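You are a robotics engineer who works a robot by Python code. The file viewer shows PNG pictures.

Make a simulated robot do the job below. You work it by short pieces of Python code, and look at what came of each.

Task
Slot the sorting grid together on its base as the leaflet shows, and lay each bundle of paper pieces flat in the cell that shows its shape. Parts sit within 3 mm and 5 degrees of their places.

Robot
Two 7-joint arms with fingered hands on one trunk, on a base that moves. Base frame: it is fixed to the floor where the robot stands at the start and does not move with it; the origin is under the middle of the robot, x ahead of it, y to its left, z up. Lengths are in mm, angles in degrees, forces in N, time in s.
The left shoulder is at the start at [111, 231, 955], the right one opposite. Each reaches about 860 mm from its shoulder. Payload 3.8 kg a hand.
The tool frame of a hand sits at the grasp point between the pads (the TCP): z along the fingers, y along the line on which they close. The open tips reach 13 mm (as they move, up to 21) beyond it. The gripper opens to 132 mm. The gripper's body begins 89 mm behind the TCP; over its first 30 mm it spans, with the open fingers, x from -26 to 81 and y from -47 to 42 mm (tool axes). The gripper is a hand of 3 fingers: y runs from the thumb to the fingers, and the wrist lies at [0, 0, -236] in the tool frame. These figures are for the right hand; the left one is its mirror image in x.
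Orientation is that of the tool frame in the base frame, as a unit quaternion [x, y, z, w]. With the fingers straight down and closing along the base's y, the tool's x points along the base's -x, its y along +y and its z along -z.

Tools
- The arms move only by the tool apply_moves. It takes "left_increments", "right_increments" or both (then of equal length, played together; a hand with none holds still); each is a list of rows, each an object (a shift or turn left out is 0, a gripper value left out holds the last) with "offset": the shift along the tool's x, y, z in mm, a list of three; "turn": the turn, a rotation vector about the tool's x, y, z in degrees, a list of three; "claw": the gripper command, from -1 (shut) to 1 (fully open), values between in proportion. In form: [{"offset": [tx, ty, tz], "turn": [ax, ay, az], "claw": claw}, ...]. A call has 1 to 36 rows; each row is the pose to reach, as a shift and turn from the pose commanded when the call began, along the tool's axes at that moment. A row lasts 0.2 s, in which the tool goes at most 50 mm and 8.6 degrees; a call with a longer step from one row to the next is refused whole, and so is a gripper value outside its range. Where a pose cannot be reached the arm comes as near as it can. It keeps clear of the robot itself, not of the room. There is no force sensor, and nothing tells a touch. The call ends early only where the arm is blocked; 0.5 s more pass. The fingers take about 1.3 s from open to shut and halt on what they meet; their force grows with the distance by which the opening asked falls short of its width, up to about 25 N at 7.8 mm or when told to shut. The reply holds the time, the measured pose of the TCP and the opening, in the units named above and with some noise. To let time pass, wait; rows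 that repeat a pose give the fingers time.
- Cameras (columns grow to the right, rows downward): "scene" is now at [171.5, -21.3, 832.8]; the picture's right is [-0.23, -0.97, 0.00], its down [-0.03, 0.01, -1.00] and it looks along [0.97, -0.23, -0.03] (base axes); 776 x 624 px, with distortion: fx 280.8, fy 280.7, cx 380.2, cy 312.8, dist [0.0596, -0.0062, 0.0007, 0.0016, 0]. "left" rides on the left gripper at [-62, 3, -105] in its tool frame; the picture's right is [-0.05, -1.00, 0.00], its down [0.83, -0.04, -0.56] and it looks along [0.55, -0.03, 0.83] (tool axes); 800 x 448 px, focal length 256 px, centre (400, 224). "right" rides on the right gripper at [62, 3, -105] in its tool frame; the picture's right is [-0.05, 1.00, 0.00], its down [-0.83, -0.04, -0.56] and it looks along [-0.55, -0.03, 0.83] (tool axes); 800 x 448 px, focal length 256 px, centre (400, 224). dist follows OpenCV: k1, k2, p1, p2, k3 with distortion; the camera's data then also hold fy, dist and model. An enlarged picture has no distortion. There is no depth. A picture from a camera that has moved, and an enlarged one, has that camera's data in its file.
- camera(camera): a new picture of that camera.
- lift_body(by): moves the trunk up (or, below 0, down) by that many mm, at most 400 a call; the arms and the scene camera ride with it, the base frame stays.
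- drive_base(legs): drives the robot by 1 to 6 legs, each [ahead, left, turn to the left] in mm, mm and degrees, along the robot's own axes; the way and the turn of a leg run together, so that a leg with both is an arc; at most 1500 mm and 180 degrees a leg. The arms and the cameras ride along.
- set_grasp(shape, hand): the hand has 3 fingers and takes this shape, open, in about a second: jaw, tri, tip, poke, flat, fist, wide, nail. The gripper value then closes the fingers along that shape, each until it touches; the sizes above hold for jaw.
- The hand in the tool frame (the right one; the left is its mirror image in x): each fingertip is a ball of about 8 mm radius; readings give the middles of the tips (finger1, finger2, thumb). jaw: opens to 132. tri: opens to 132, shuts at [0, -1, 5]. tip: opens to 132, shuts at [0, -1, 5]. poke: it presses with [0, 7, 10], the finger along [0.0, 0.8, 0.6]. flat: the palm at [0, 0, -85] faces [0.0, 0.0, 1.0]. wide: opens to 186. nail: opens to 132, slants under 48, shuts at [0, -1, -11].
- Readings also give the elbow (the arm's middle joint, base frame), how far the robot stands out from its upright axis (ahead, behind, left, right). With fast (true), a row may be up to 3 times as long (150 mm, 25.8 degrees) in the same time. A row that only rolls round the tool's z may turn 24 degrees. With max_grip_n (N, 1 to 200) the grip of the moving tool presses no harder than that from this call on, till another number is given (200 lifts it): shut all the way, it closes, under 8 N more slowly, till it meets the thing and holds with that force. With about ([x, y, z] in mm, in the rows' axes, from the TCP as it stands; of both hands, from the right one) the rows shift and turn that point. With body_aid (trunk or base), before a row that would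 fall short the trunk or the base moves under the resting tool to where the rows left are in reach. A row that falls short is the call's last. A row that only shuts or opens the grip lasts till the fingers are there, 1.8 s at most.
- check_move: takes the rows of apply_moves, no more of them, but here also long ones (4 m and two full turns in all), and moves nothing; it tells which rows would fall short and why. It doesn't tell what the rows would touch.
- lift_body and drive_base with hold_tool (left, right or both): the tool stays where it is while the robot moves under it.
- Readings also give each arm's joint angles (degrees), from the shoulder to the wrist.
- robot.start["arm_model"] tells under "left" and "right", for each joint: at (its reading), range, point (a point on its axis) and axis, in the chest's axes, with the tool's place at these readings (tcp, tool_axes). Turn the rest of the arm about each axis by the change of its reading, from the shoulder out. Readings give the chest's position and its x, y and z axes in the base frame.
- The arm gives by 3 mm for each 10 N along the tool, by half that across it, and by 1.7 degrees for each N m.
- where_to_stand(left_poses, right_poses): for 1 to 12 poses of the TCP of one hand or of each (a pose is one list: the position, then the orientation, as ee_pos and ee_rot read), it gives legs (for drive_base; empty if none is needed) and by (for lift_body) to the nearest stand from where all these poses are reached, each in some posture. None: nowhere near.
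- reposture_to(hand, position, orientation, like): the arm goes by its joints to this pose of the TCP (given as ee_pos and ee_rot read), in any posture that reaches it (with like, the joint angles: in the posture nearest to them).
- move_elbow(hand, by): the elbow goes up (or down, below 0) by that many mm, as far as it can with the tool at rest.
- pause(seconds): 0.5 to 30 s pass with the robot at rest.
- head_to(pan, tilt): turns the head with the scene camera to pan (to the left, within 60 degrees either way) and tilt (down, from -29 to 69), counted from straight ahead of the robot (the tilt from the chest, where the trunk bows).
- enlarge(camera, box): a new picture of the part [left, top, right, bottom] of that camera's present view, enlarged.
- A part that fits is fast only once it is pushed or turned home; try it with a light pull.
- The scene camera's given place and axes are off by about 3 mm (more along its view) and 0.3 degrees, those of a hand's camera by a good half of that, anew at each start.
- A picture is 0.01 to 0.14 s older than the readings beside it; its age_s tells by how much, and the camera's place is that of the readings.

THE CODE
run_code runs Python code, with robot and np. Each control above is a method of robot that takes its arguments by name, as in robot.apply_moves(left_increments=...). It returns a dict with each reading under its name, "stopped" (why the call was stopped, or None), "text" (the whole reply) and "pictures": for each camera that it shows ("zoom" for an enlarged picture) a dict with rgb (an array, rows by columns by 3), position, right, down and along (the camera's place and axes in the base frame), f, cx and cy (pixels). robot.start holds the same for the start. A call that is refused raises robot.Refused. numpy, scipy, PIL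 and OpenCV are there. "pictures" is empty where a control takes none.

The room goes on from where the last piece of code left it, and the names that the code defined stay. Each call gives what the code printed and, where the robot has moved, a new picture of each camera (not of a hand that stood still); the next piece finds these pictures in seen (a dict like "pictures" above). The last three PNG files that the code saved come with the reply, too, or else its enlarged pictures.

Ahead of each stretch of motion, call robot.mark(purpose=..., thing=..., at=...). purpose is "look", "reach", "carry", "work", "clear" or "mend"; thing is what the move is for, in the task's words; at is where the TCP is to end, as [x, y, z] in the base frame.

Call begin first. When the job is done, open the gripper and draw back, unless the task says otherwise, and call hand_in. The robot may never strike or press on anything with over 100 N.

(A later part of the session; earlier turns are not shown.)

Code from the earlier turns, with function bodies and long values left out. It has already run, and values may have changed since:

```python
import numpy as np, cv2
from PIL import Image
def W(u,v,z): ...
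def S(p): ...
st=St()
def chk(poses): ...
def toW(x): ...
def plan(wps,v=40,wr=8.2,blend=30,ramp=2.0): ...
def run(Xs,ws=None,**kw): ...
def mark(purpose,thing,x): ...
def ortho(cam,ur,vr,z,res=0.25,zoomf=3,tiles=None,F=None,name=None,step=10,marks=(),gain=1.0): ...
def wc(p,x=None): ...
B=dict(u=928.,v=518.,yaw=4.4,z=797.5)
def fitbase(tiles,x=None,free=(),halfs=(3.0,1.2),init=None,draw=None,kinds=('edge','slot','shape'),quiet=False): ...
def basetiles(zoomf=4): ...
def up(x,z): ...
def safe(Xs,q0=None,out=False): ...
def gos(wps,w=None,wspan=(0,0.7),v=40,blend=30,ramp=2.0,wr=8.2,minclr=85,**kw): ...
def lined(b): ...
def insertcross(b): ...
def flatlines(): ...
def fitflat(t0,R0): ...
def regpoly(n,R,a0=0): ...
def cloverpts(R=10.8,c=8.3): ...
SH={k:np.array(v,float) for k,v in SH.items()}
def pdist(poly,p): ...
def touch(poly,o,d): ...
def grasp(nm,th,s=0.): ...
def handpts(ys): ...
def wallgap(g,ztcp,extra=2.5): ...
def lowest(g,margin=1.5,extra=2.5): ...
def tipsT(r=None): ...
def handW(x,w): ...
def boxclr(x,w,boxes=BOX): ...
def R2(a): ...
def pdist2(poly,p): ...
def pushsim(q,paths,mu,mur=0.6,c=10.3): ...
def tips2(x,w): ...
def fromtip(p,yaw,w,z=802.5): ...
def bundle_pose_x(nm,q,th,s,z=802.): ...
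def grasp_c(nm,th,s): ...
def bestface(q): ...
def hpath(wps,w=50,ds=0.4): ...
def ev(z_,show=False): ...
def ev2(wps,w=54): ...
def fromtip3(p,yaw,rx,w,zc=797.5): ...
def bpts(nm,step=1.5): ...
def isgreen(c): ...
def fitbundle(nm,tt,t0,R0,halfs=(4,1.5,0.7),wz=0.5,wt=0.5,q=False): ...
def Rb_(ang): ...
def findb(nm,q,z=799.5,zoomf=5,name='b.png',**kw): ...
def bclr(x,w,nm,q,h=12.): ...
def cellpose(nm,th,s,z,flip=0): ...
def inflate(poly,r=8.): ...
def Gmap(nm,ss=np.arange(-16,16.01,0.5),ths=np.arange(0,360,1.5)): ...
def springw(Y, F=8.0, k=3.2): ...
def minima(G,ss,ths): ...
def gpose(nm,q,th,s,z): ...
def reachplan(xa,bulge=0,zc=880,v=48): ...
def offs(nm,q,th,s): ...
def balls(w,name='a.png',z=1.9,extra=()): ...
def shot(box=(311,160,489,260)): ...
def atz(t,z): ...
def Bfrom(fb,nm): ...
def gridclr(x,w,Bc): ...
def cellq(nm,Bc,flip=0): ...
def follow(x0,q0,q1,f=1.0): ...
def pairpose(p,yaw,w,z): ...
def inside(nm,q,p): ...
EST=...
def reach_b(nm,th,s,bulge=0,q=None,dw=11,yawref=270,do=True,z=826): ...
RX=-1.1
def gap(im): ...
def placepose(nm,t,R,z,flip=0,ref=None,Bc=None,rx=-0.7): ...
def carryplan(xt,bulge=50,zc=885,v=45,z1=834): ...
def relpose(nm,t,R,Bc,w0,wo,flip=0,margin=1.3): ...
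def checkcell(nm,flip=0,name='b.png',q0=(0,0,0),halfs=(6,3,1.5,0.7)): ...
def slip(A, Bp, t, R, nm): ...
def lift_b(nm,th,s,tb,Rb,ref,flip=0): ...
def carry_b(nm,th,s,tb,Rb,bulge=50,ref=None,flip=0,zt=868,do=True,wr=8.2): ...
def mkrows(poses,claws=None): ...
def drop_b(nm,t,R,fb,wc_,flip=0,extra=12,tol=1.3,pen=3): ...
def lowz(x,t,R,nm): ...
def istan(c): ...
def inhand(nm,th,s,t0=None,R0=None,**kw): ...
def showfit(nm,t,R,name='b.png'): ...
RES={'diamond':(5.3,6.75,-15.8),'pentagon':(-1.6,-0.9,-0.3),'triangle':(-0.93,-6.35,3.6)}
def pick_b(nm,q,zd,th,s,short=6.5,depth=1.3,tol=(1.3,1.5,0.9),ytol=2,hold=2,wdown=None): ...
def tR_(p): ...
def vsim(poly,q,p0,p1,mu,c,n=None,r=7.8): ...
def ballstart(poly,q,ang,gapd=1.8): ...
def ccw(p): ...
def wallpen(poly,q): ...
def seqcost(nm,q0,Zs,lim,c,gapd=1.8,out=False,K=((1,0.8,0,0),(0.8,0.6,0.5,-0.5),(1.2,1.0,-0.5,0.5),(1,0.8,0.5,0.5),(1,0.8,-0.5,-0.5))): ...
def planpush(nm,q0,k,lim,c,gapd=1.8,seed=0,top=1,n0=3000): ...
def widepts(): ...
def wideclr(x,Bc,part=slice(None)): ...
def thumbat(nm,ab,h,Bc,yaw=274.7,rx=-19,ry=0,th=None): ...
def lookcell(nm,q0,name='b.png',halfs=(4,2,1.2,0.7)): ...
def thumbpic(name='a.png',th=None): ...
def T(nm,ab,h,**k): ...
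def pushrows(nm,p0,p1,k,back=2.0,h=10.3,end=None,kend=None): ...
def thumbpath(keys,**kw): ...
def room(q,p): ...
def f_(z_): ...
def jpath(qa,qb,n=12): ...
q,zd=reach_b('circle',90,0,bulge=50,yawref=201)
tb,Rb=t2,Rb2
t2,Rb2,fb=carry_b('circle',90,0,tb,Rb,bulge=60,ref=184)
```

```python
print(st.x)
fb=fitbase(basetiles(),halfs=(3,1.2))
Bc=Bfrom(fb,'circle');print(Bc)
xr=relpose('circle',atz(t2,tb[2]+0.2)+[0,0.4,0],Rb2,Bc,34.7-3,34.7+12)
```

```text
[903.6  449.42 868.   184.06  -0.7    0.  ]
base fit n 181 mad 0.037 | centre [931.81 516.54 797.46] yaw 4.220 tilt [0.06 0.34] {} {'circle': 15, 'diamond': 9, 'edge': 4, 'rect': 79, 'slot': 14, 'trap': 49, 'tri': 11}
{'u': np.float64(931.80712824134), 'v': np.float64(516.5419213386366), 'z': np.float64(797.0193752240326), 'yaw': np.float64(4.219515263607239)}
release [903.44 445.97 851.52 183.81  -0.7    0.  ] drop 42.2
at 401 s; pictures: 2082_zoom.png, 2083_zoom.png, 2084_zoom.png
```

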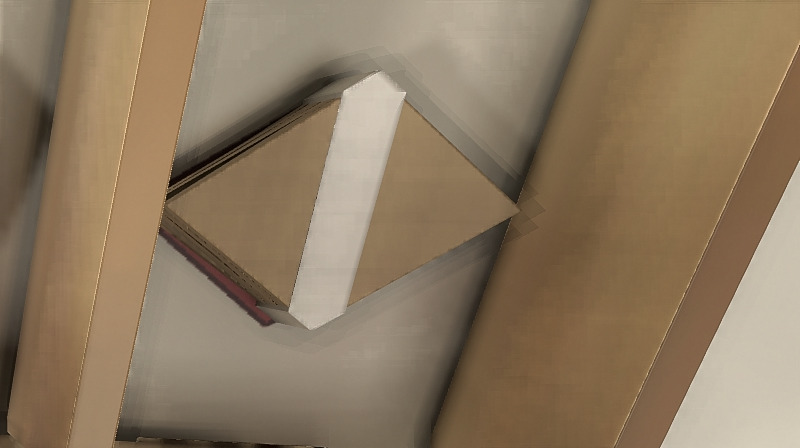

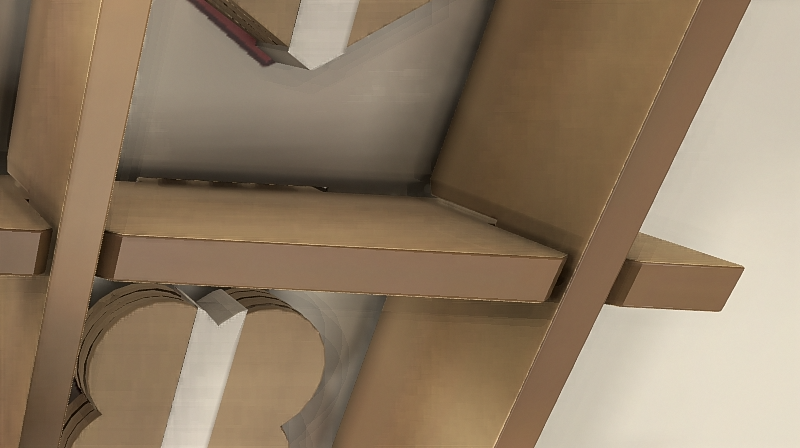

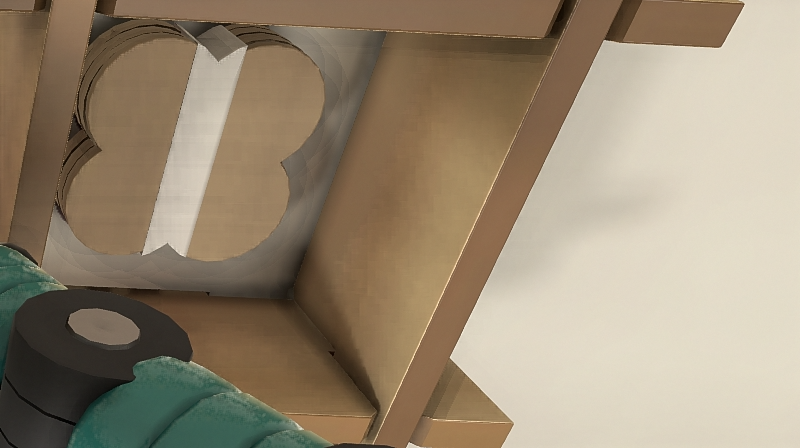

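```python
fb['bp']=fb['bp']+np.array([0,0,0.7])
res=drop_b('circle',atz(t2,tb[2]+0.2)+[0,0.4,0],Rb2,fb,34.7,pen=3,extra=12,tol=1.3)
print(res[0])
```

```text
release [903.44 445.97 852.22 183.81  -0.7    0.  ] drop 42.2
t 402.1 stop None | meas [903.55 446.51 850.6  183.75  -0.7   -0.18] | err [ 0.1   0.54 -1.62 -0.06 -0.   -0.18] | w 32.6 | q [  68.  127. -119.   99.  -61.   40.  -58.] elb [ 710.  513. 1309.] clr 157 chest z 1181
base fit n 115 mad 0.016 | centre [930.6  518.1  797.76] yaw 4.542 tilt [-0.25  0.19] {} {'circle': 7, 'diamond': 8, 'rect': 57, 'slot': 10, 'trap': 26, 'tri': 7}
left [-0.81  1.4   0.    0.32  0.    0.  ] floor z -0.03489007825498902
t 402.4 stop None | meas [902.01 447.   852.4  183.75  -0.7   -0.18] | err [-0.63 -0.36  0.18 -0.38 -0.   -0.18] | w 32.6 | q [  68.  127. -119.   99.  -61.   40.  -59.] elb [ 710.  513. 1309.] clr 156 chest z 1181
t 403.6 stop None | meas [903.38 447.29 851.7  184.22  -0.79   0.17] | err [ 0.74 -0.07 -0.52  0.09 -0.09  0.17] | w 47.1 | q [  68.  127. -119.   99.  -61.   40.  -59.] elb [ 710.  513. 1309.] clr 156 chest z 1181
base fit n 99 mad 0.01 | centre [931.17 517.13 798.43] yaw 4.458 tilt [0.03 0.04] {} {'diamond': 9, 'rect': 44, 'slot': 1, 'trap': 40, 'tri': 5}
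circle fit n 64 of 76 mad 0.02 mean edge 0.07 change [-0.67 -0.19  0.12  0.01  0.03 -0.81  0.  ]
circle at [901.9  446.45 809.69] angle 3.65
==> circle off a,b [-0.67 -0.19] turn -0.8 top 11.3
[-0.67 -0.19 -0.81]
at 404 s; pictures: scene, left, b.png
```

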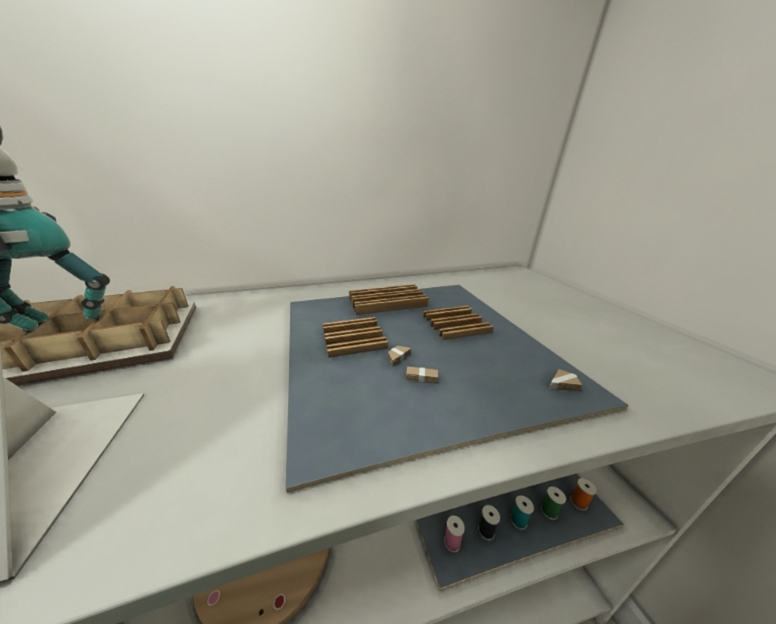

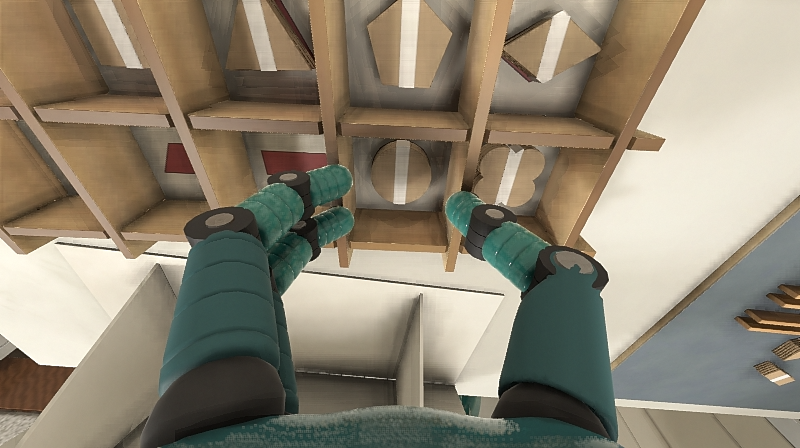

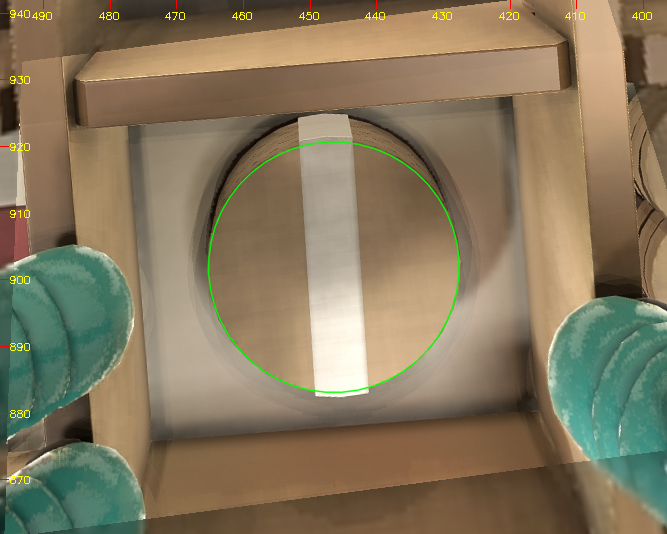

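```python
RES['circle']=res[0]
print(SH['rectangle'] if 'rectangle' in SH else list(SH.keys()), EST)
nm='rectangle' if 'rectangle' in SH else 'rect'
print(grasp_c(nm,0,0))
for b in (40,60): reach_b(nm,0,0,bulge=b,yawref=245,do=False)
```

```text
[[  7.8  22. ]
 [ -7.8  22. ]
 [ -7.8 -22. ]
 [  7.8 -22. ]] {'pentagon': (655, -140, 17.6), 'triangle': (721.5, 45, 147), 'square': (730.5, -218.5, 45.5), 'hexagon': (740.5, -141.5, -29.5), 'clover': (631, -54.5, 75), 'circle': (645, 46, 21), 'rectangle': (696.3, -43.1, 154.8), 'trapezoid': (752.4, -24.9, 30.7), 'kite': (636.9, -227.8, -84.6)}
{'d': array([1., 0.]), 'x': array([-0.,  1.]), 'tcp': array([0.3, 0. ]), 'y': (np.float64(15.799999999999585), np.float64(15.799999999999585), np.float64(15.799999999999585)), 'w': np.float64(15.59999999999917), 'n': (np.float64(0.0), np.float64(0.0), np.float64(-0.0)), 'vertex': (False, False, False)}
rectangle [696.  -43.  826.  244.8   0.    0. ] 16 (148, np.float64(0.0), array([ 76.,  65., -84., 103., -97.,  69.,  92.]), array([ 795.,  217., 1172.])) grid clr 4.3
rectangle [696.  -43.  826.  244.8   0.    0. ] 16 (150, np.float64(0.0), array([ 77.,  65., -85., 103., -96.,  69.,  92.]), array([ 795.,  216., 1174.])) grid clr 4.3
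at 404 s; pictures: none, as the robot has not moved
```

```python
q,zd=reach_b('rectangle',0,0,bulge=40,yawref=245)
print(q,zd)
```

```text
rectangle [696.  -43.  826.  244.8   0.    0. ] 16 (148, np.float64(0.0), array([ 76.,  65., -84., 103., -97.,  69.,  92.]), array([ 795.,  217., 1172.])) grid clr 4.3
t 407.3 stop None | meas [696.22 -44.39 826.7  244.98  -0.15  -0.2 ] | err [ 0.19 -1.42  0.7   0.18 -0.15 -0.2 ] | w 26.8 | q [ 78.  65. -87. 103. -96.  68.  92.] elb [ 797.  211. 1179.] clr 154 chest z 1181
rectangle fit n 62 of 62 mad 0.06 mean edge 0.04 change [ 1.18 -1.23  0.69 -0.07  0.   -0.34  0.02]
rectangle at [695.75 -41.49 800.19] angle 154.46
[695.75 -41.49 154.46] 800.185524143638
at 407 s; pictures: scene, left, b.png
```

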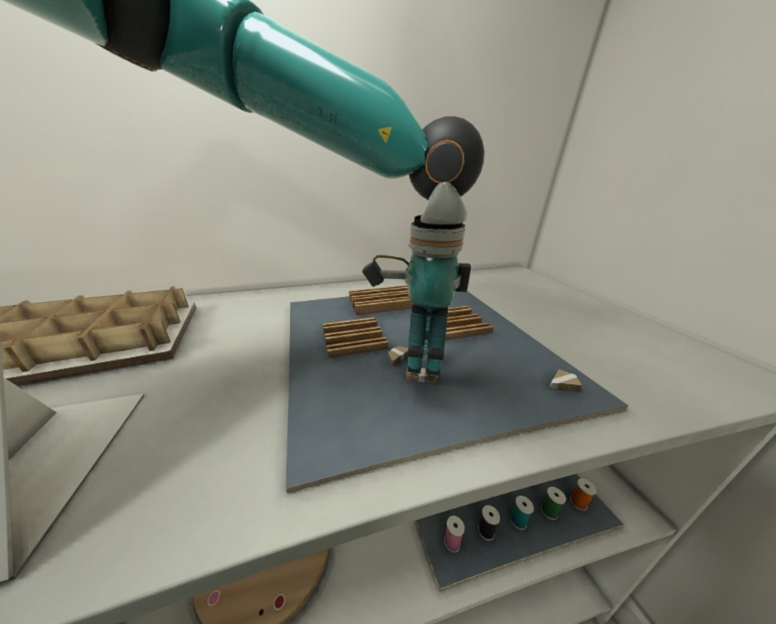

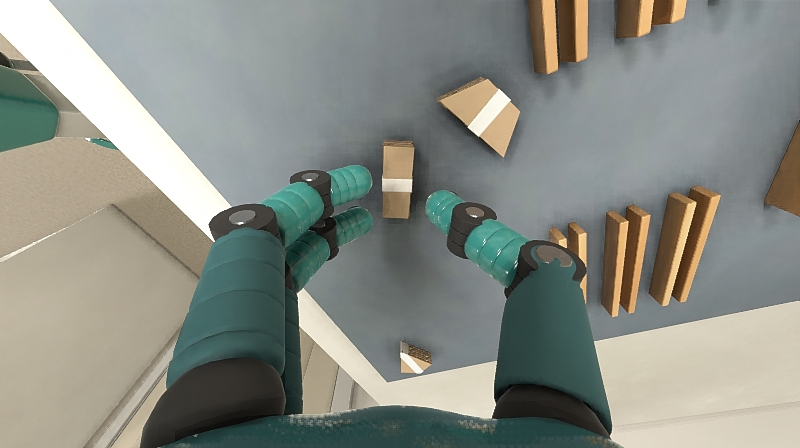

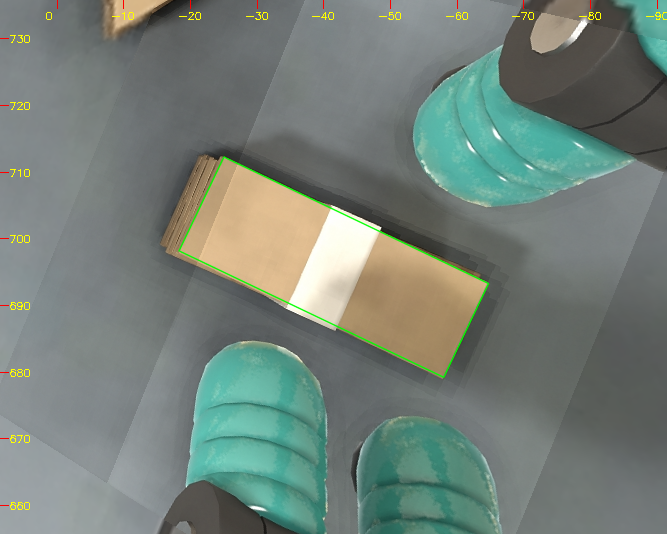

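```python
tb,Rb=pick_b('rectangle',q,zd-0.4,0,0,short=6.5,tol=(1.0,1.5,0.9))
print(tb,st.x)
```

```text
t 408.7 stop None | meas [694.29 -42.04 802.1  244.52  -0.82   0.11] | err [-1.19 -0.68  1.01  0.06  0.28  0.11] | w 26.9 | q [ 75.  64. -87. 101. -97.  66.  91.] elb [ 794.  210. 1166.] clr 146 chest z 1182
rectangle fit n 62 of 62 mad 0.10 mean edge 0.08 change [-0.96  0.74 -0.27 -0.2   0.    0.    0.01]
rectangle at [696.29 -42.57 799.51] angle 154.46
left to go (tool) [ 0.74 -0.96  0.26] yaw 0.0
open gap (276, 278, 513, np.float64(26.5))
t 409.8 stop None | meas [694.53 -42.19 801.7  244.52  -0.77   0.  ] | err [-0.95 -0.83  0.61  0.05  0.33  0.  ] | w 14.0 | q [ 75.  64. -87. 101. -97.  66.  91.] elb [ 794.  208. 1164.] clr 146 chest z 1182
[[-11.7  13.6   4.7]
 [ 13.   12.7   5.8]
 [ -0.3 -15.2   2.7]] gap (342, 342, 452, np.float64(12.4)) contact 15.59999999999917
rectangle fit n 39 of 62 mad 0.04 mean edge 0.01 change [-0.65  1.06  0.19 -0.26  0.18 -0.28  0.06]
  t=nan in hand [ 1.06 -0.95  1.71] yaw 90.28 tilt [0.3 0.2]
[ 1.06 -0.95  1.71] [695.48 -41.36 801.09 244.46  -1.1    0.  ]
at 410 s; pictures: scene, left, b.png, a.png
```

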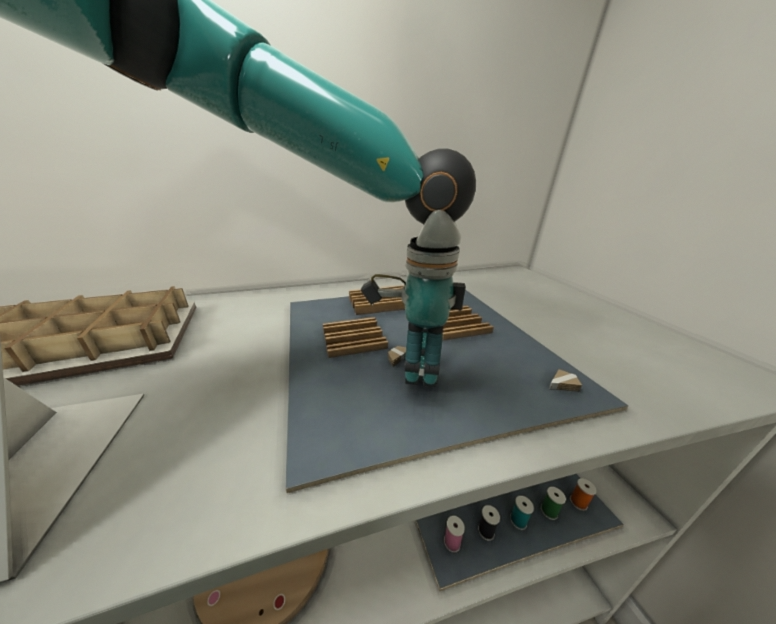

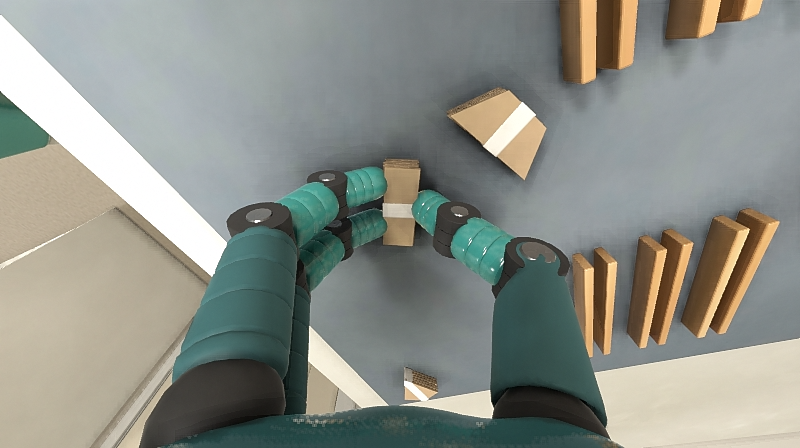

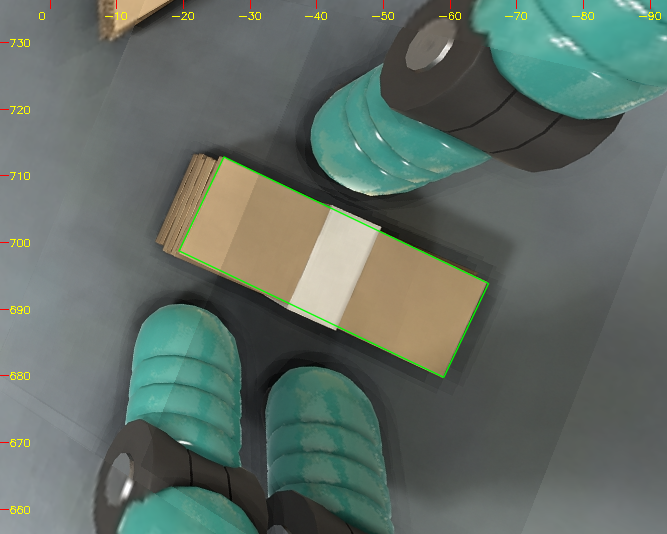

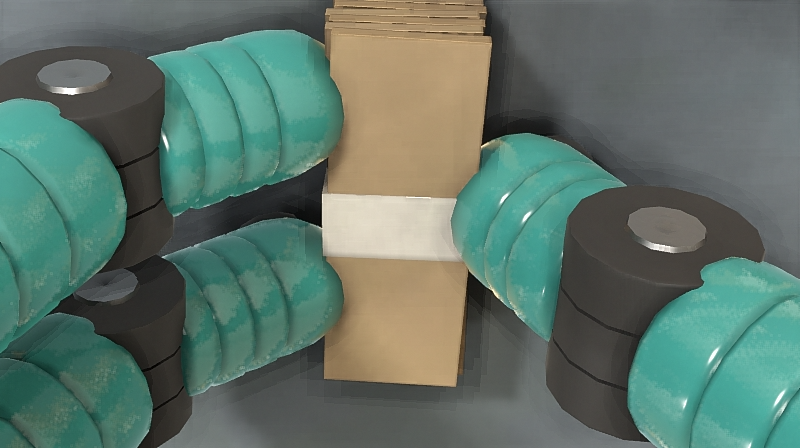

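```python
t2,Rb2=lift_b('rectangle',0,0,tb,Rb,274.5,flip=180)
print(t2); carry_b('rectangle',0,0,t2,Rb2,bulge=60,ref=274.5,flip=180,do=False)
```

```text
t 411.1 stop None | meas [695.65 -40.73 820.1  244.52  -0.82   0.11] | err [ 0.17  0.63 -0.99  0.06  0.28  0.11] | w 13.5 | q [ 77.  65. -86. 103. -96.  67.  91.] elb [ 795.  216. 1173.] clr 150 chest z 1182
[[-11.7  13.6   4.7]
 [ 13.   12.    4.6]
 [ -0.4 -14.9   3.7]] (342, 342, 452, np.float64(12.4)) (343, 343, 454, np.float64(12.5)) slip px (0.996, -1)
rectangle fit n 35 of 62 mad 0.03 mean edge 0.00 change [-0.21  0.21 -0.37 -0.62  0.17  0.1   0.05]
  t=nan in hand [ 1.28 -1.16  2.08] yaw 90.19 tilt [0.6 0.2]
[ 1.28 -1.16  2.08]
[896.4 518.3 868.  274.8  -0.7   0. ] 19 (152, np.float64(0.0), array([  68.,  132., -125.,   94.,  -50.,   42.,   14.]), array([ 690.,  531., 1317.]))
at 411 s; pictures: scene, left, a.png
```

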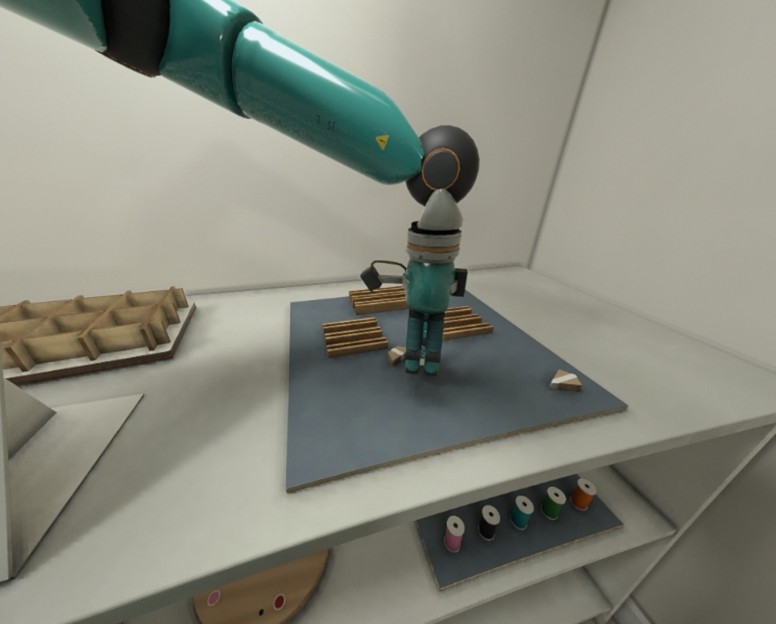

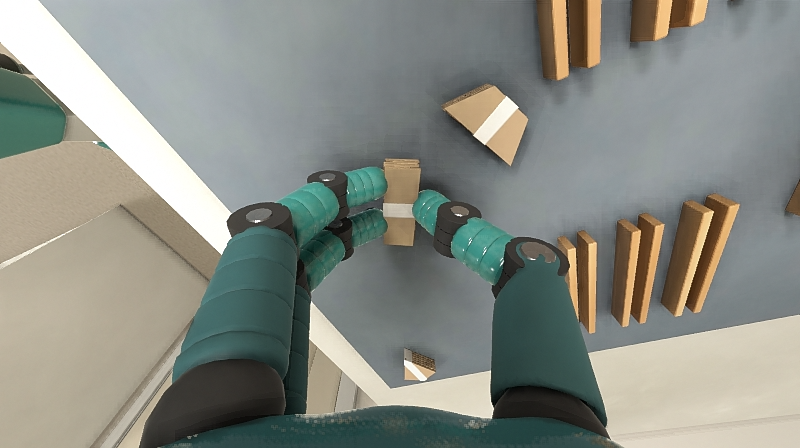

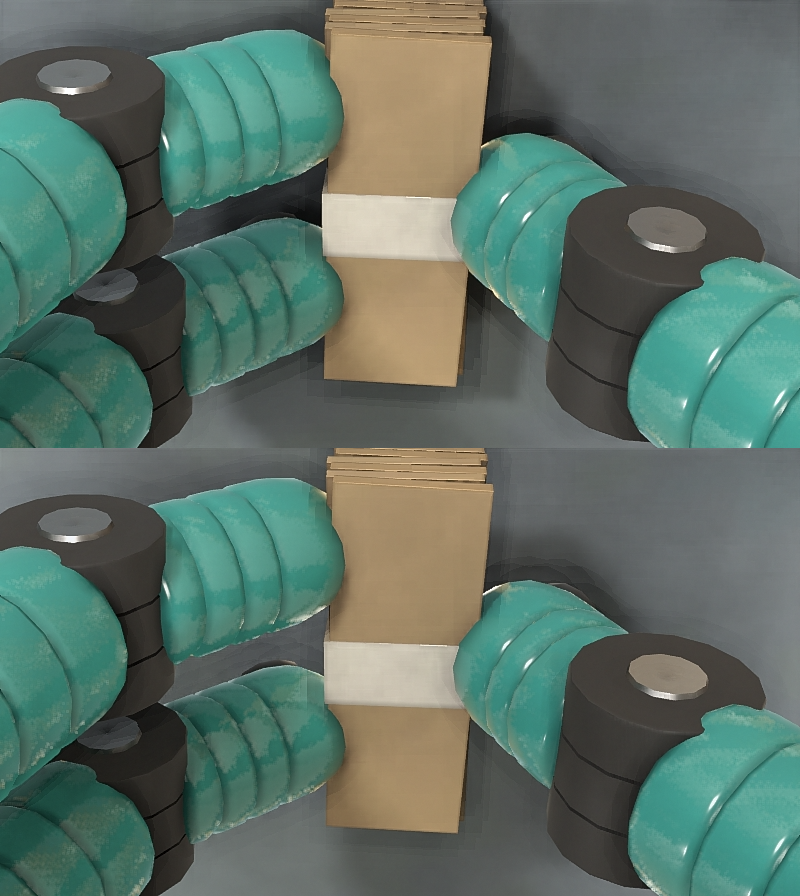

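```python
tb,Rb=t2,Rb2
t2,Rb2,fb=carry_b('rectangle',0,0,tb,Rb,bulge=60,ref=274.5,flip=180)
print(t2,st.x)
Bc=Bfrom(fb,'rectangle');print(Bc)
for ex in (6,8,12): xr=relpose('rectangle',t2,Rb2,Bc,15.6-3,15.6+ex,flip=180)
```

```text
[896.4 518.3 868.  274.8  -0.7   0. ] 19 (152, np.float64(0.0), array([  68.,  132., -125.,   94.,  -50.,   42.,   14.]), array([ 690.,  531., 1317.]))
t 415.3 stop None | meas [896.26 517.94 868.   274.68  -0.81   0.05] | err [-0.17 -0.34  0.   -0.12 -0.11  0.05] | w 13.8 | q [  71.  132. -126.   93.  -52.   43.   15.] elb [ 686.  534. 1314.] clr 158 chest z 1183
[[-11.7  13.6   4.7]
 [ 13.   12.    4.6]
 [  0.4 -15.4   3.5]] (344, 344, 454, np.float64(12.4))
rectangle fit n 38 of 62 mad 0.06 mean edge 0.02 change [-0.02  0.12 -0.15 -0.77  0.18  0.47  0.05]
  t=nan in hand [ 1.39 -1.17  2.22] yaw 89.71 tilt [0.8 0.2]
base fit n 89 mad 0.008 | centre [930.79 518.23 798.06] yaw 4.517 tilt [0.18 0.46] {} {'edge': 41, 'rect': 8, 'trap': 40}
[ 1.39 -1.17  2.22] [896.43 518.28 868.   274.81  -0.7    0.  ]
{'u': np.float64(930.7922192029076), 'v': np.float64(518.2301402870775), 'z': np.float64(797.9493631830123), 'yaw': np.float64(4.5172082829391)}
release [895.71 516.78 843.45 274.23  -0.7    0.  ] drop 32.1
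release [895.71 516.78 844.95 274.23  -0.7    0.  ] drop 33.6
release [895.71 516.78 847.2  274.23  -0.7    0.  ] drop 35.8
at 415 s; pictures: scene, left, a.png
```

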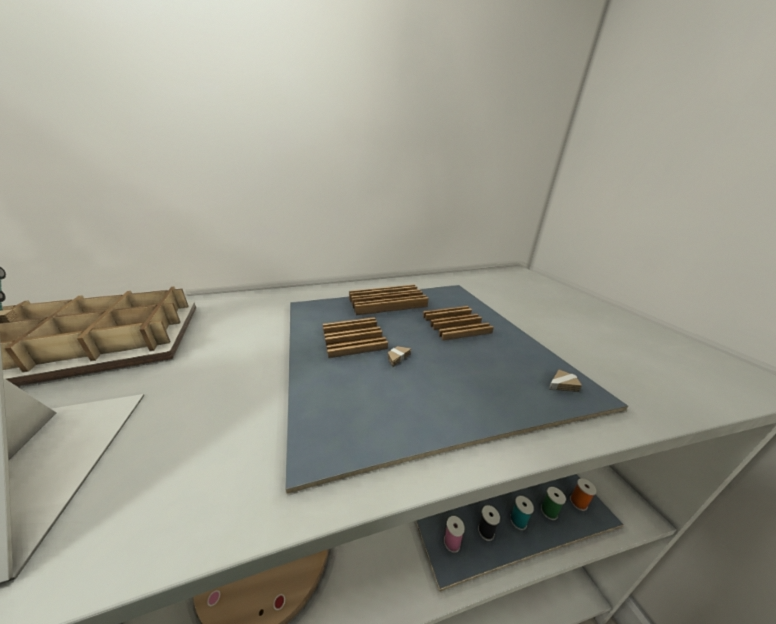

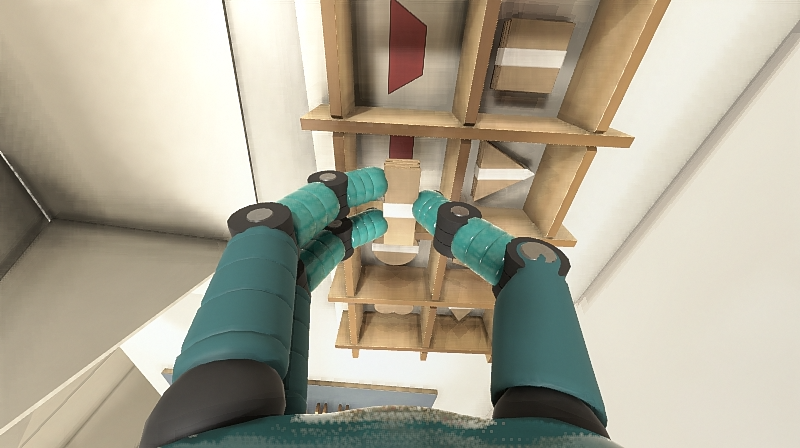

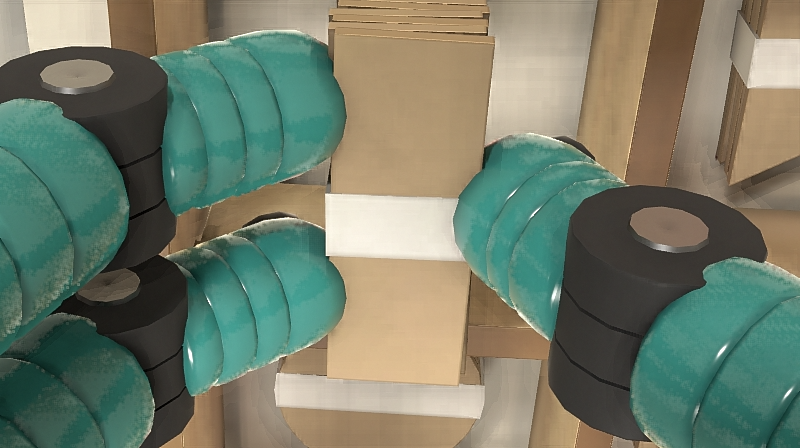

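```python
fb['bp']=fb['bp']+np.array([0,0,0.4])
res=drop_b('rectangle',atz(t2,1.9)+[0,0.4,0],Rb2,fb,15.6,flip=180,pen=3,extra=11,tol=1.3)
print(res[0])
```

```text
release [896.13 516.62 846.6  274.23  -0.7    0.  ] drop 35.1
t 416.8 stop None | meas [895.71 515.68 845.7  274.2   -0.82  -0.11] | err [-0.41 -0.94 -0.9  -0.04 -0.12 -0.11] | w 13.8 | q [  72.  129. -131.   92.  -50.   39.   14.] elb [ 701.  527. 1304.] clr 149 chest z 1182
base fit n 83 mad 0.006 | centre [930.76 519.12 798.64] yaw 4.505 tilt [0.26 0.09] {} {'edge': 40, 'trap': 43}
left [-0.03  0.9   0.   -0.01  0.    0.  ] floor z 0.1348499652102646
t 418.0 stop None | meas [895.79 515.8  845.9  274.2   -0.82  -0.11] | err [-0.34 -0.82 -0.7  -0.04 -0.12 -0.11] | w 27.3 | q [  72.  129. -131.   92.  -50.   39.   14.] elb [ 698.  526. 1302.] clr 149 chest z 1182
base fit n 89 mad 0.01 | centre [930.84 518.81 799.2 ] yaw 4.585 tilt [ 0.4  -0.13] {} {'edge': 45, 'trap': 44}
rectangle fit n 50 of 62 mad 0.06 mean edge 0.05 change [-0.29  0.81  0.03 -0.06 -0.    1.75  0.02]
rectangle at [897.3  515.31 810.19] angle 186.34
==> rectangle off a,b [ 0.29 -0.81] turn 1.8 top 11.2
[ 0.29 -0.81  1.75]
at 418 s; pictures: scene, left, b.png
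```

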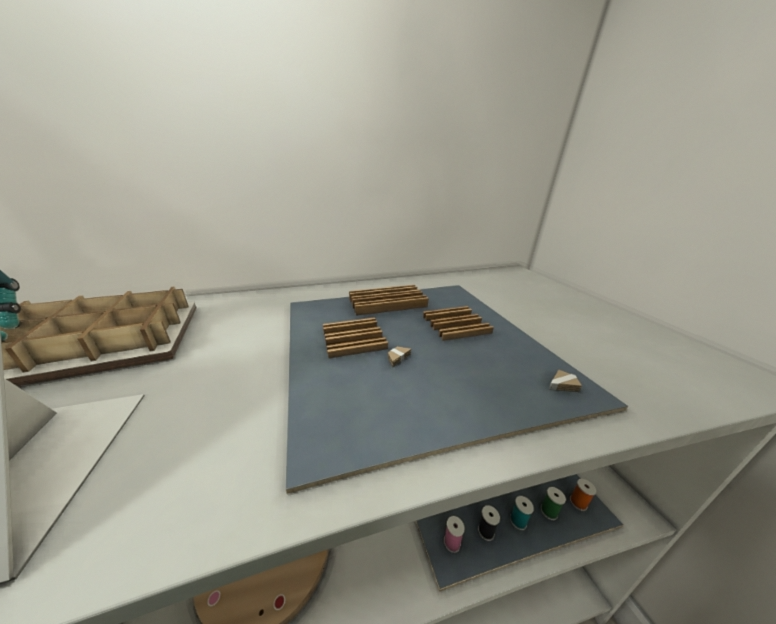

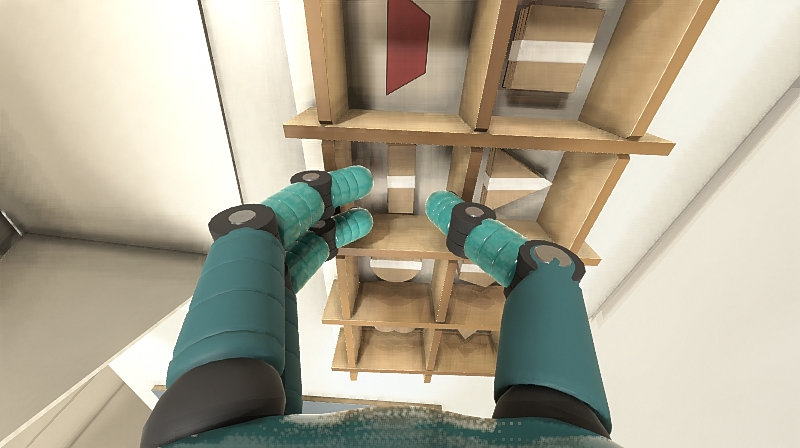

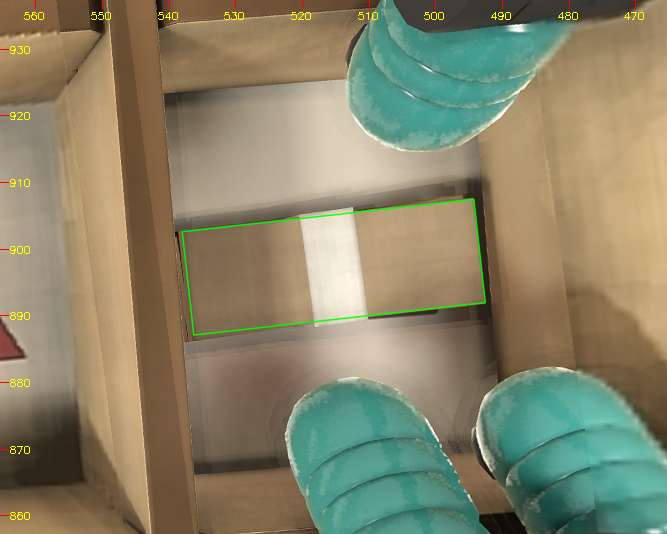

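```python
RES['rectangle']=res[0]
print(SH['trapezoid'],SH['kite'])
print(grasp_c('trapezoid',180,0))
```

```text
[[ 10.   11.5]
 [-10.   23. ]
 [-10.  -23. ]
 [ 10.  -11.5]] [[ 18.    0. ]
 [  8.   16.8]
 [-25.    0. ]
 [  8.  -16.8]]
{'d': array([-1.,  0.]), 'x': array([-0., -1.]), 'tcp': array([-0.3,  0. ]), 'y': (np.float64(17.999999999999616), np.float64(17.999999999999616), np.float64(17.999999999999616)), 'w': np.float64(19.999999999999233), 'n': (np.float64(7.016709298534876e-15), np.float64(-5.705509427319801e-15), np.float64(3.951332102685661e-15)), 'vertex': (False, False, False)}
at 418 s; pictures: none, as the robot has not moved
```

```python
p0=seen['left']
def bk(px,py,z,x):
    c=wc(p0,np.array(x,float));d=c['along']+c['right']*(px-c['cx'])/c['f']+c['down']*(py-c['cy'])/c['f']
    return S(c['position']+d*(z-c['position'][2])/d[2])
xh=(696.03,-42.97,826,244.8,0,0)
print('trap',[bk(*p,800.2,xh)[:2].round(1) for p in [(438,98),(483,81),(520,112),(504,157)]])
print('rail top',[bk(*p,803,xh)[:2].round(1) for p in [(541,73),(557,71),(532,0),(555,0),(571,62),(588,60)]])
xg=(695.48,-41.36,801.09,244.46,-1.1,0)
print('trap',[bk(*p,799.5,xg)[:2].round(1) for p in [(448,117),(508,90),(546,129),(526,180)]])
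print('rail top',[bk(*p,802.5,xg)[:2].round(1) for p in [(577,84),(595,81),(571,0),(598,0),(613,68),(634,66)]])
ortho('scene',(715,815),(-80,60),802.5,res=0.15,zoomf=6,name='a.png',marks=[np.array(EST['trapezoid'][:2])+SH['trapezoid']@R2(np.radians(30.7)).T]);
```

```text
trap [array([730.7,  -7.2]), array([751.8,  -8.3]), array([765.6, -28.1]), array([754.6, -47.7])]
rail top [array([775.4, -14.4]), array([782. , -16.2]), array([774.5,  12.3]), array([782.8,   8.9]), array([787.7, -15. ]), array([794.5, -17. ])]
trap [array([730.2,  -9.6]), array([753.7,  -9. ]), array([765.5, -29.1]), array([755., -49.])]
rail top [array([776. , -15.8]), array([781.9, -17.2]), array([775.1,   9.5]), array([782.8,   6.3]), array([787.7, -15.3]), array([794.3, -17.4])]
at 418 s; pictures: a.png
```

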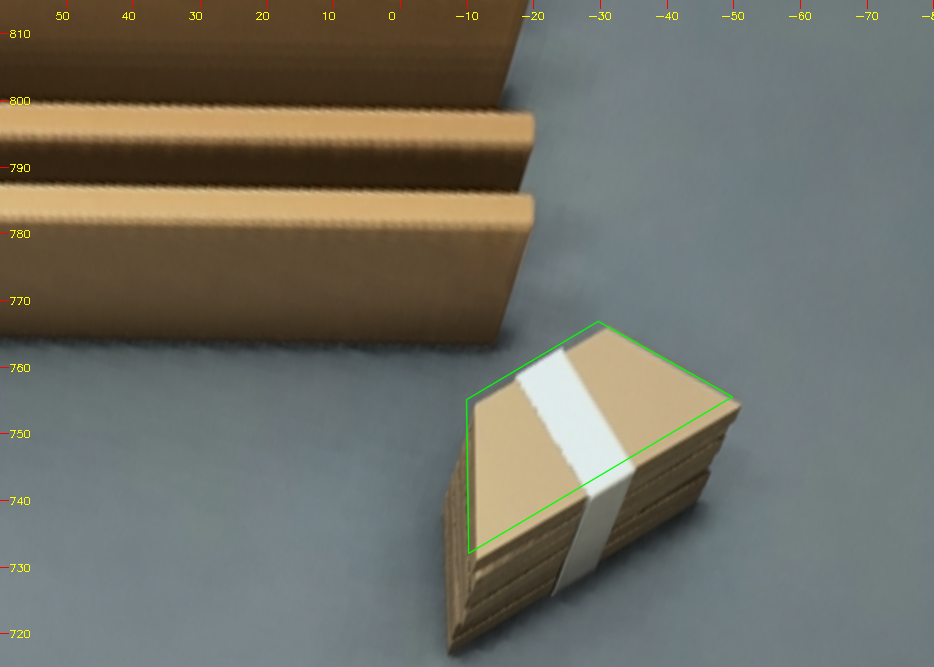

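```python
RAIL=dict(u=776.5,v=-17,z=802.0)
def railclr(x,w,RL=None):
    RL=RL or RAIL
    Q,r_=handW(x,w);du=np.maximum(np.maximum(RL['u']-Q[:,0],Q[:,0]-RL['u']-18),0);dv=np.maximum(RL['v']-Q[:,1],0);dz=np.maximum(Q[:,2]-RL['z'],0)
    return (np.sqrt(du**2+dv**2+dz**2)-r_).min()
qt=np.array([751.2,-24.2,30.7])
for s in (-8,-6,-4,0,4,8):
    g=grasp_c('trapezoid',180,s);x=gpose('trapezoid',qt,180,s,801.3);x[4]=RX
    print(s,x.round(1),g['vertex'],[round(railclr(x,w),1) for w in (17,20,24,27,31)])
print(handpts(np.array([17.3,17.3,18.6])).round(1)[-40:])
```

```text
-8 [746.9 -17.5 801.3 300.7  -1.1   0. ] (False, False, False) [np.float64(3.1), np.float64(2.0), np.float64(0.5), np.float64(-0.5), np.float64(-1.9)]
-6 [747.9 -19.2 801.3 300.7  -1.1   0. ] (False, False, False) [np.float64(2.1), np.float64(1.0), np.float64(-0.4), np.float64(-1.4), np.float64(-2.9)]
-4 [748.9 -20.9 801.3 300.7  -1.1   0. ] (False, False, False) [np.float64(1.2), np.float64(0.1), np.float64(-1.2), np.float64(-2.3), np.float64(-3.8)]
0 [750.9 -24.4 801.3 300.7  -1.1   0. ] (False, False, False) [np.float64(-0.6), np.float64(-1.6), np.float64(-3.1), np.float64(-4.2), np.float64(-5.7)]
4 [753.  -27.8 801.3 300.7  -1.1   0. ] (False, False, False) [np.float64(-2.3), np.float64(-3.5), np.float64(-5.0), np.float64(-6.0), np.float64(-7.1)]
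8 [755.  -31.2 801.3 300.7  -1.1   0. ] (False, False, False) [np.float64(-2.9), np.float64(-4.2), np.float64(-5.6), np.float64(-6.2), np.float64(-7.2)]
[[ 17.   32.2  -8.2   4.5]
 [ 17.   29.2  -9.5   4.5]
 [ 17.   27.9 -12.5   4.5]
 [ 17.   29.2 -15.5   4.5]
 [ 17.   32.2 -16.8   4.5]
 [ 17.   35.3 -15.5   4.5]
 [  0.  -18.6   4.3   8. ]
 [  0.  -19.8   2.    8. ]
 [  0.  -21.1  -0.3   8. ]
 [  0.  -22.3  -2.6   8. ]
 [  0.  -23.6  -4.9   8. ]
 [  0.  -24.8  -7.1   8. ]
 [  0.  -26.1  -9.4   8. ]
 [  0.  -27.3 -11.7   8. ]
 [  0.  -28.6 -14.    8. ]
 [  0.  -28.6 -14.    8.5]
 [  0.  -31.  -17.6   8.6]
 [  0.  -33.5 -21.2   8.8]
 [  0.  -35.9 -24.9   8.9]
 [  0.  -38.3 -28.5   9. ]
 [  0.  -40.8 -32.1   9.1]
 [  0.  -43.2 -35.8   9.2]
 [  0.  -45.6 -39.4   9.4]
 [  0.  -48.1 -43.    9.5]
 [ -5.  -32.9 -14.    4.5]
 [ -5.  -31.6 -11.    4.5]
 [ -5.  -28.6  -9.7   4.5]
 [ -5.  -25.6 -11.    4.5]
 [ -5.  -24.3 -14.    4.5]
 [ -5.  -25.6 -17.    4.5]
 [ -5.  -28.6 -18.3   4.5]
 [ -5.  -31.6 -17.    4.5]
 [  5.  -32.9 -14.    4.5]
 [  5.  -31.6 -11.    4.5]
 [  5.  -28.6  -9.7   4.5]
 [  5.  -25.6 -11.    4.5]
 [  5.  -24.3 -14.    4.5]
 [  5.  -25.6 -17.    4.5]
 [  5.  -28.6 -18.3   4.5]
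 [  5.  -31.6 -17.    4.5]]
at 418 s; pictures: none, as the robot has not moved
```

```python
ST=-7
xa=gpose('trapezoid',qt,180,ST,820);xa[3]+=360*round((301-xa[3])/360)
def shifty(x,dy):
    x=x.copy();a=np.radians(x[3]-90);x[:2]+=dy*np.array([np.cos(a),np.sin(a)]);return x
xa=shifty(xa,2)
wps,kw=reachplan(xa,bulge=20);Xs=plan(wps,**kw)
print(xa.round(1),len(Xs),safe(Xs),'grid clr %.1f'%min(gridclr(x,27,B) for x in Xs if x[1]>300),'rail',[round(railclr(x,27),1) for x in Xs[-5:]],[round(x[2]) for x in Xs],st.w)
xg=shifty(gpose('trapezoid',qt,180,ST,801.3),2);xg[4]=RX;print(railclr(xg,26),railclr(xg,17))
print(chk([toW(x) for x in Xs])[:300])
```

```text
[745.6 -19.4 820.  300.7   0.    0. ] 17 (133, np.float64(0.0), array([ 70.,  70., -80., 101., -96.,  69., 139.]), array([ 804.,  252., 1168.])) grid clr 2.6 rail [np.float64(41.2), np.float64(34.7), np.float64(21.2), np.float64(12.2), np.float64(10.1)] [850, 862, 875, 879, 880, 880, 880, 879, 877, 873, 867, 861, 855, 849, 835, 824, 820] 26.6
0.9257688458893423 4.0933306693423255
every row is in reach
left fingertips at the last pose, as now bent (base frame): [[702.0, -168.0, 815.0], [710.0, -191.0, 815.0], [746.0, -166.0, 816.0]]
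at 418 s; pictures: scene
```

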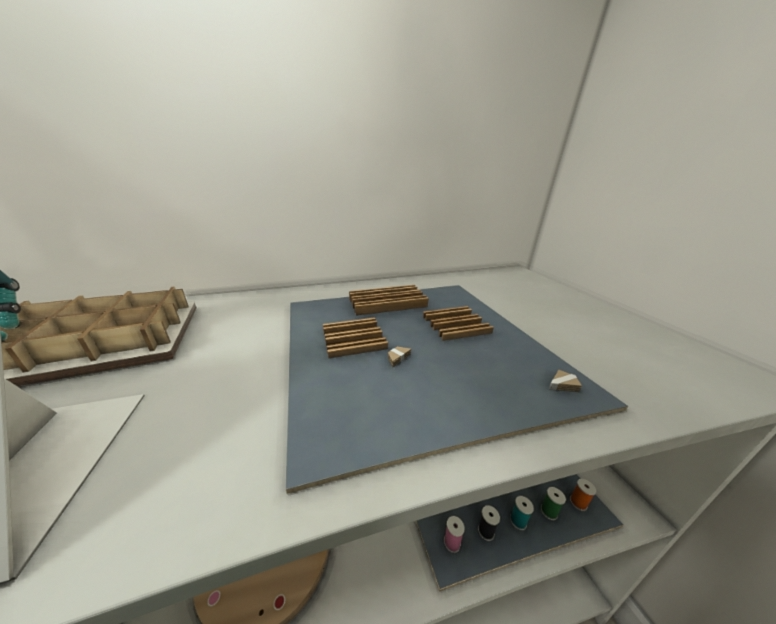

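```python
xa[2]=818;xa[4]=RX
wps,kw=reachplan(xa,bulge=20)
mark('reach','trapezoid bundle',up(xa,801.4));gos(wps,**kw)
q,zd=findb('trapezoid',qt,z=800.2,wz=0.3,wt=1,halfs=(6,3,1.5,0.7))
ortho('left',(740,800),(-45,25),801.5,res=0.1,zoomf=5,name='a.png');
```

```text
t 421.8 stop None | meas [747.09 -19.06 817.5  300.55  -1.08   0.07] | err [ 1.44  0.3  -0.5  -0.15  0.02  0.07] | w 27.7 | q [ 72.  71. -83. 101. -95.  66. 138.] elb [ 806.  252. 1172.] clr 137 chest z 1181
trapezoid fit n 64 of 64 mad 0.03 mean edge -0.00 change [-1.44  0.03 -0.09  0.03  0.02  0.09  0.02]
trapezoid at [749.94 -24.91 800.11] angle 30.79
at 422 s; pictures: scene, left, b.png, a.png
```

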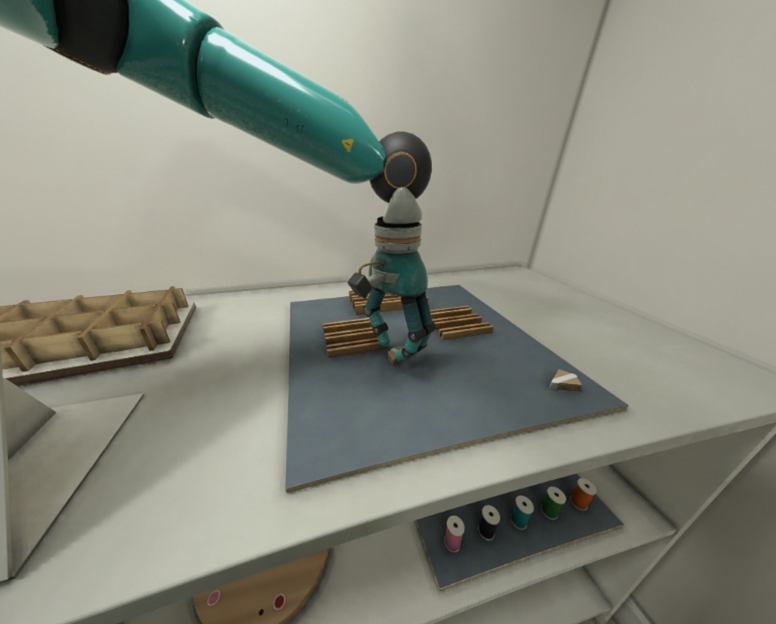

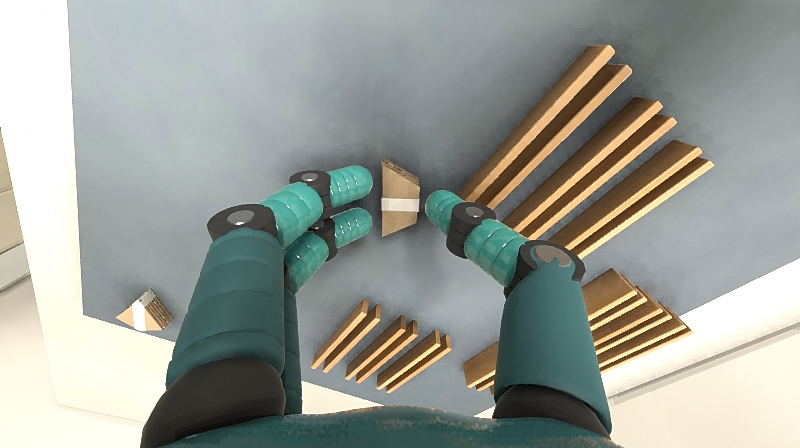

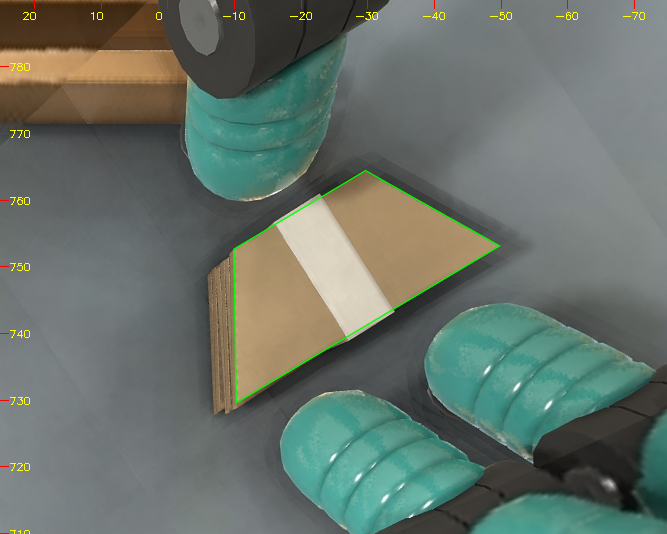

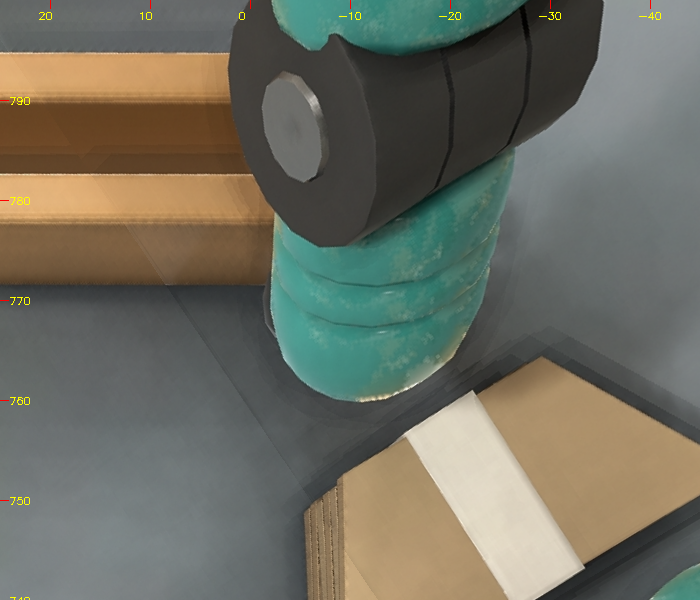

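```python
RAIL['u']=777.3
nm='trapezoid';g=grasp_c(nm,180,ST)
def gp(q,z,dy):
    x=gpose(nm,q,180,ST,z);x[3]+=360*round((st.x[3]-x[3])/360);x[4]=RX;return shifty(x,dy)
xg=gp(q,zd+0.9,1.2);print(xg,railclr(xg,27))
gos([xg],v=7)
q2,z2=findb(nm,q,z=zd,wz=0.3,wt=1,halfs=(3,1.5,0.7))
x2=gp(q2,z2+1.3,1.2);_,R=toW(st.x);d=R.T@(W(*x2[:3])-W(*st.x[:3]));print('left to go (tool)',d.round(2),'yaw %.1f'%(x2[3]-st.x[3]))
if abs(d[0])<1.6 and abs(d[1])<1.6 and d[2]<0.9:
    r=run([st.x.copy()]*3,[g['w']-6.5]*3,max_grip_n=200)
    a=shot();Image.fromarray(a['rgb']).save('a.png');print(tipsT(),'gap',gap(a));tb,Rb=inhand(nm,180,ST)[:2]
```

```text
[745.07 -19.66 801.01 300.79  -1.1    0.  ] 1.7486442303468603
t 423.0 stop None | meas [744.42 -19.01 802.7  300.71  -1.01   0.16] | err [-0.65  0.65  1.69 -0.08  0.09  0.16] | w 27.7 | q [ 70.  70. -83. 100. -96.  65. 138.] elb [ 802.  249. 1164.] clr 131 chest z 1181
trapezoid fit n 62 of 64 mad 0.03 mean edge -0.01 change [ 1.23 -0.71 -1.07  0.13  0.02  0.03  0.04]
trapezoid at [751.36 -24.89 799.04] angle 30.82
left to go (tool) [ 0.71 -1.23  0.65] yaw 0.0
t 424.7 stop None | meas [745.35 -18.6  801.3  300.61  -1.08   0.07] | err [ 0.28  1.06  0.29 -0.18  0.02  0.07] | w 19.6 | q [ 70.  70. -83.  99. -96.  65. 138.] elb [ 806.  247. 1162.] clr 131 chest z 1181
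[[-12.1  15.4   4.3]
 [ 12.3  15.6   4.7]
 [  0.4 -15.4   3.6]] gap (330, 322, 468, np.float64(16.0))
trapezoid fit n 50 of 64 mad 0.03 mean edge -0.00 change [ 0.44 -1.31  0.21  0.16 -0.23 -2.21  0.08]
  t=nan in hand [ 8.31 -0.74  1.69] yaw -87.79 tilt [0.2 0.2]
at 425 s; pictures: scene, left, b.png, a.png
```

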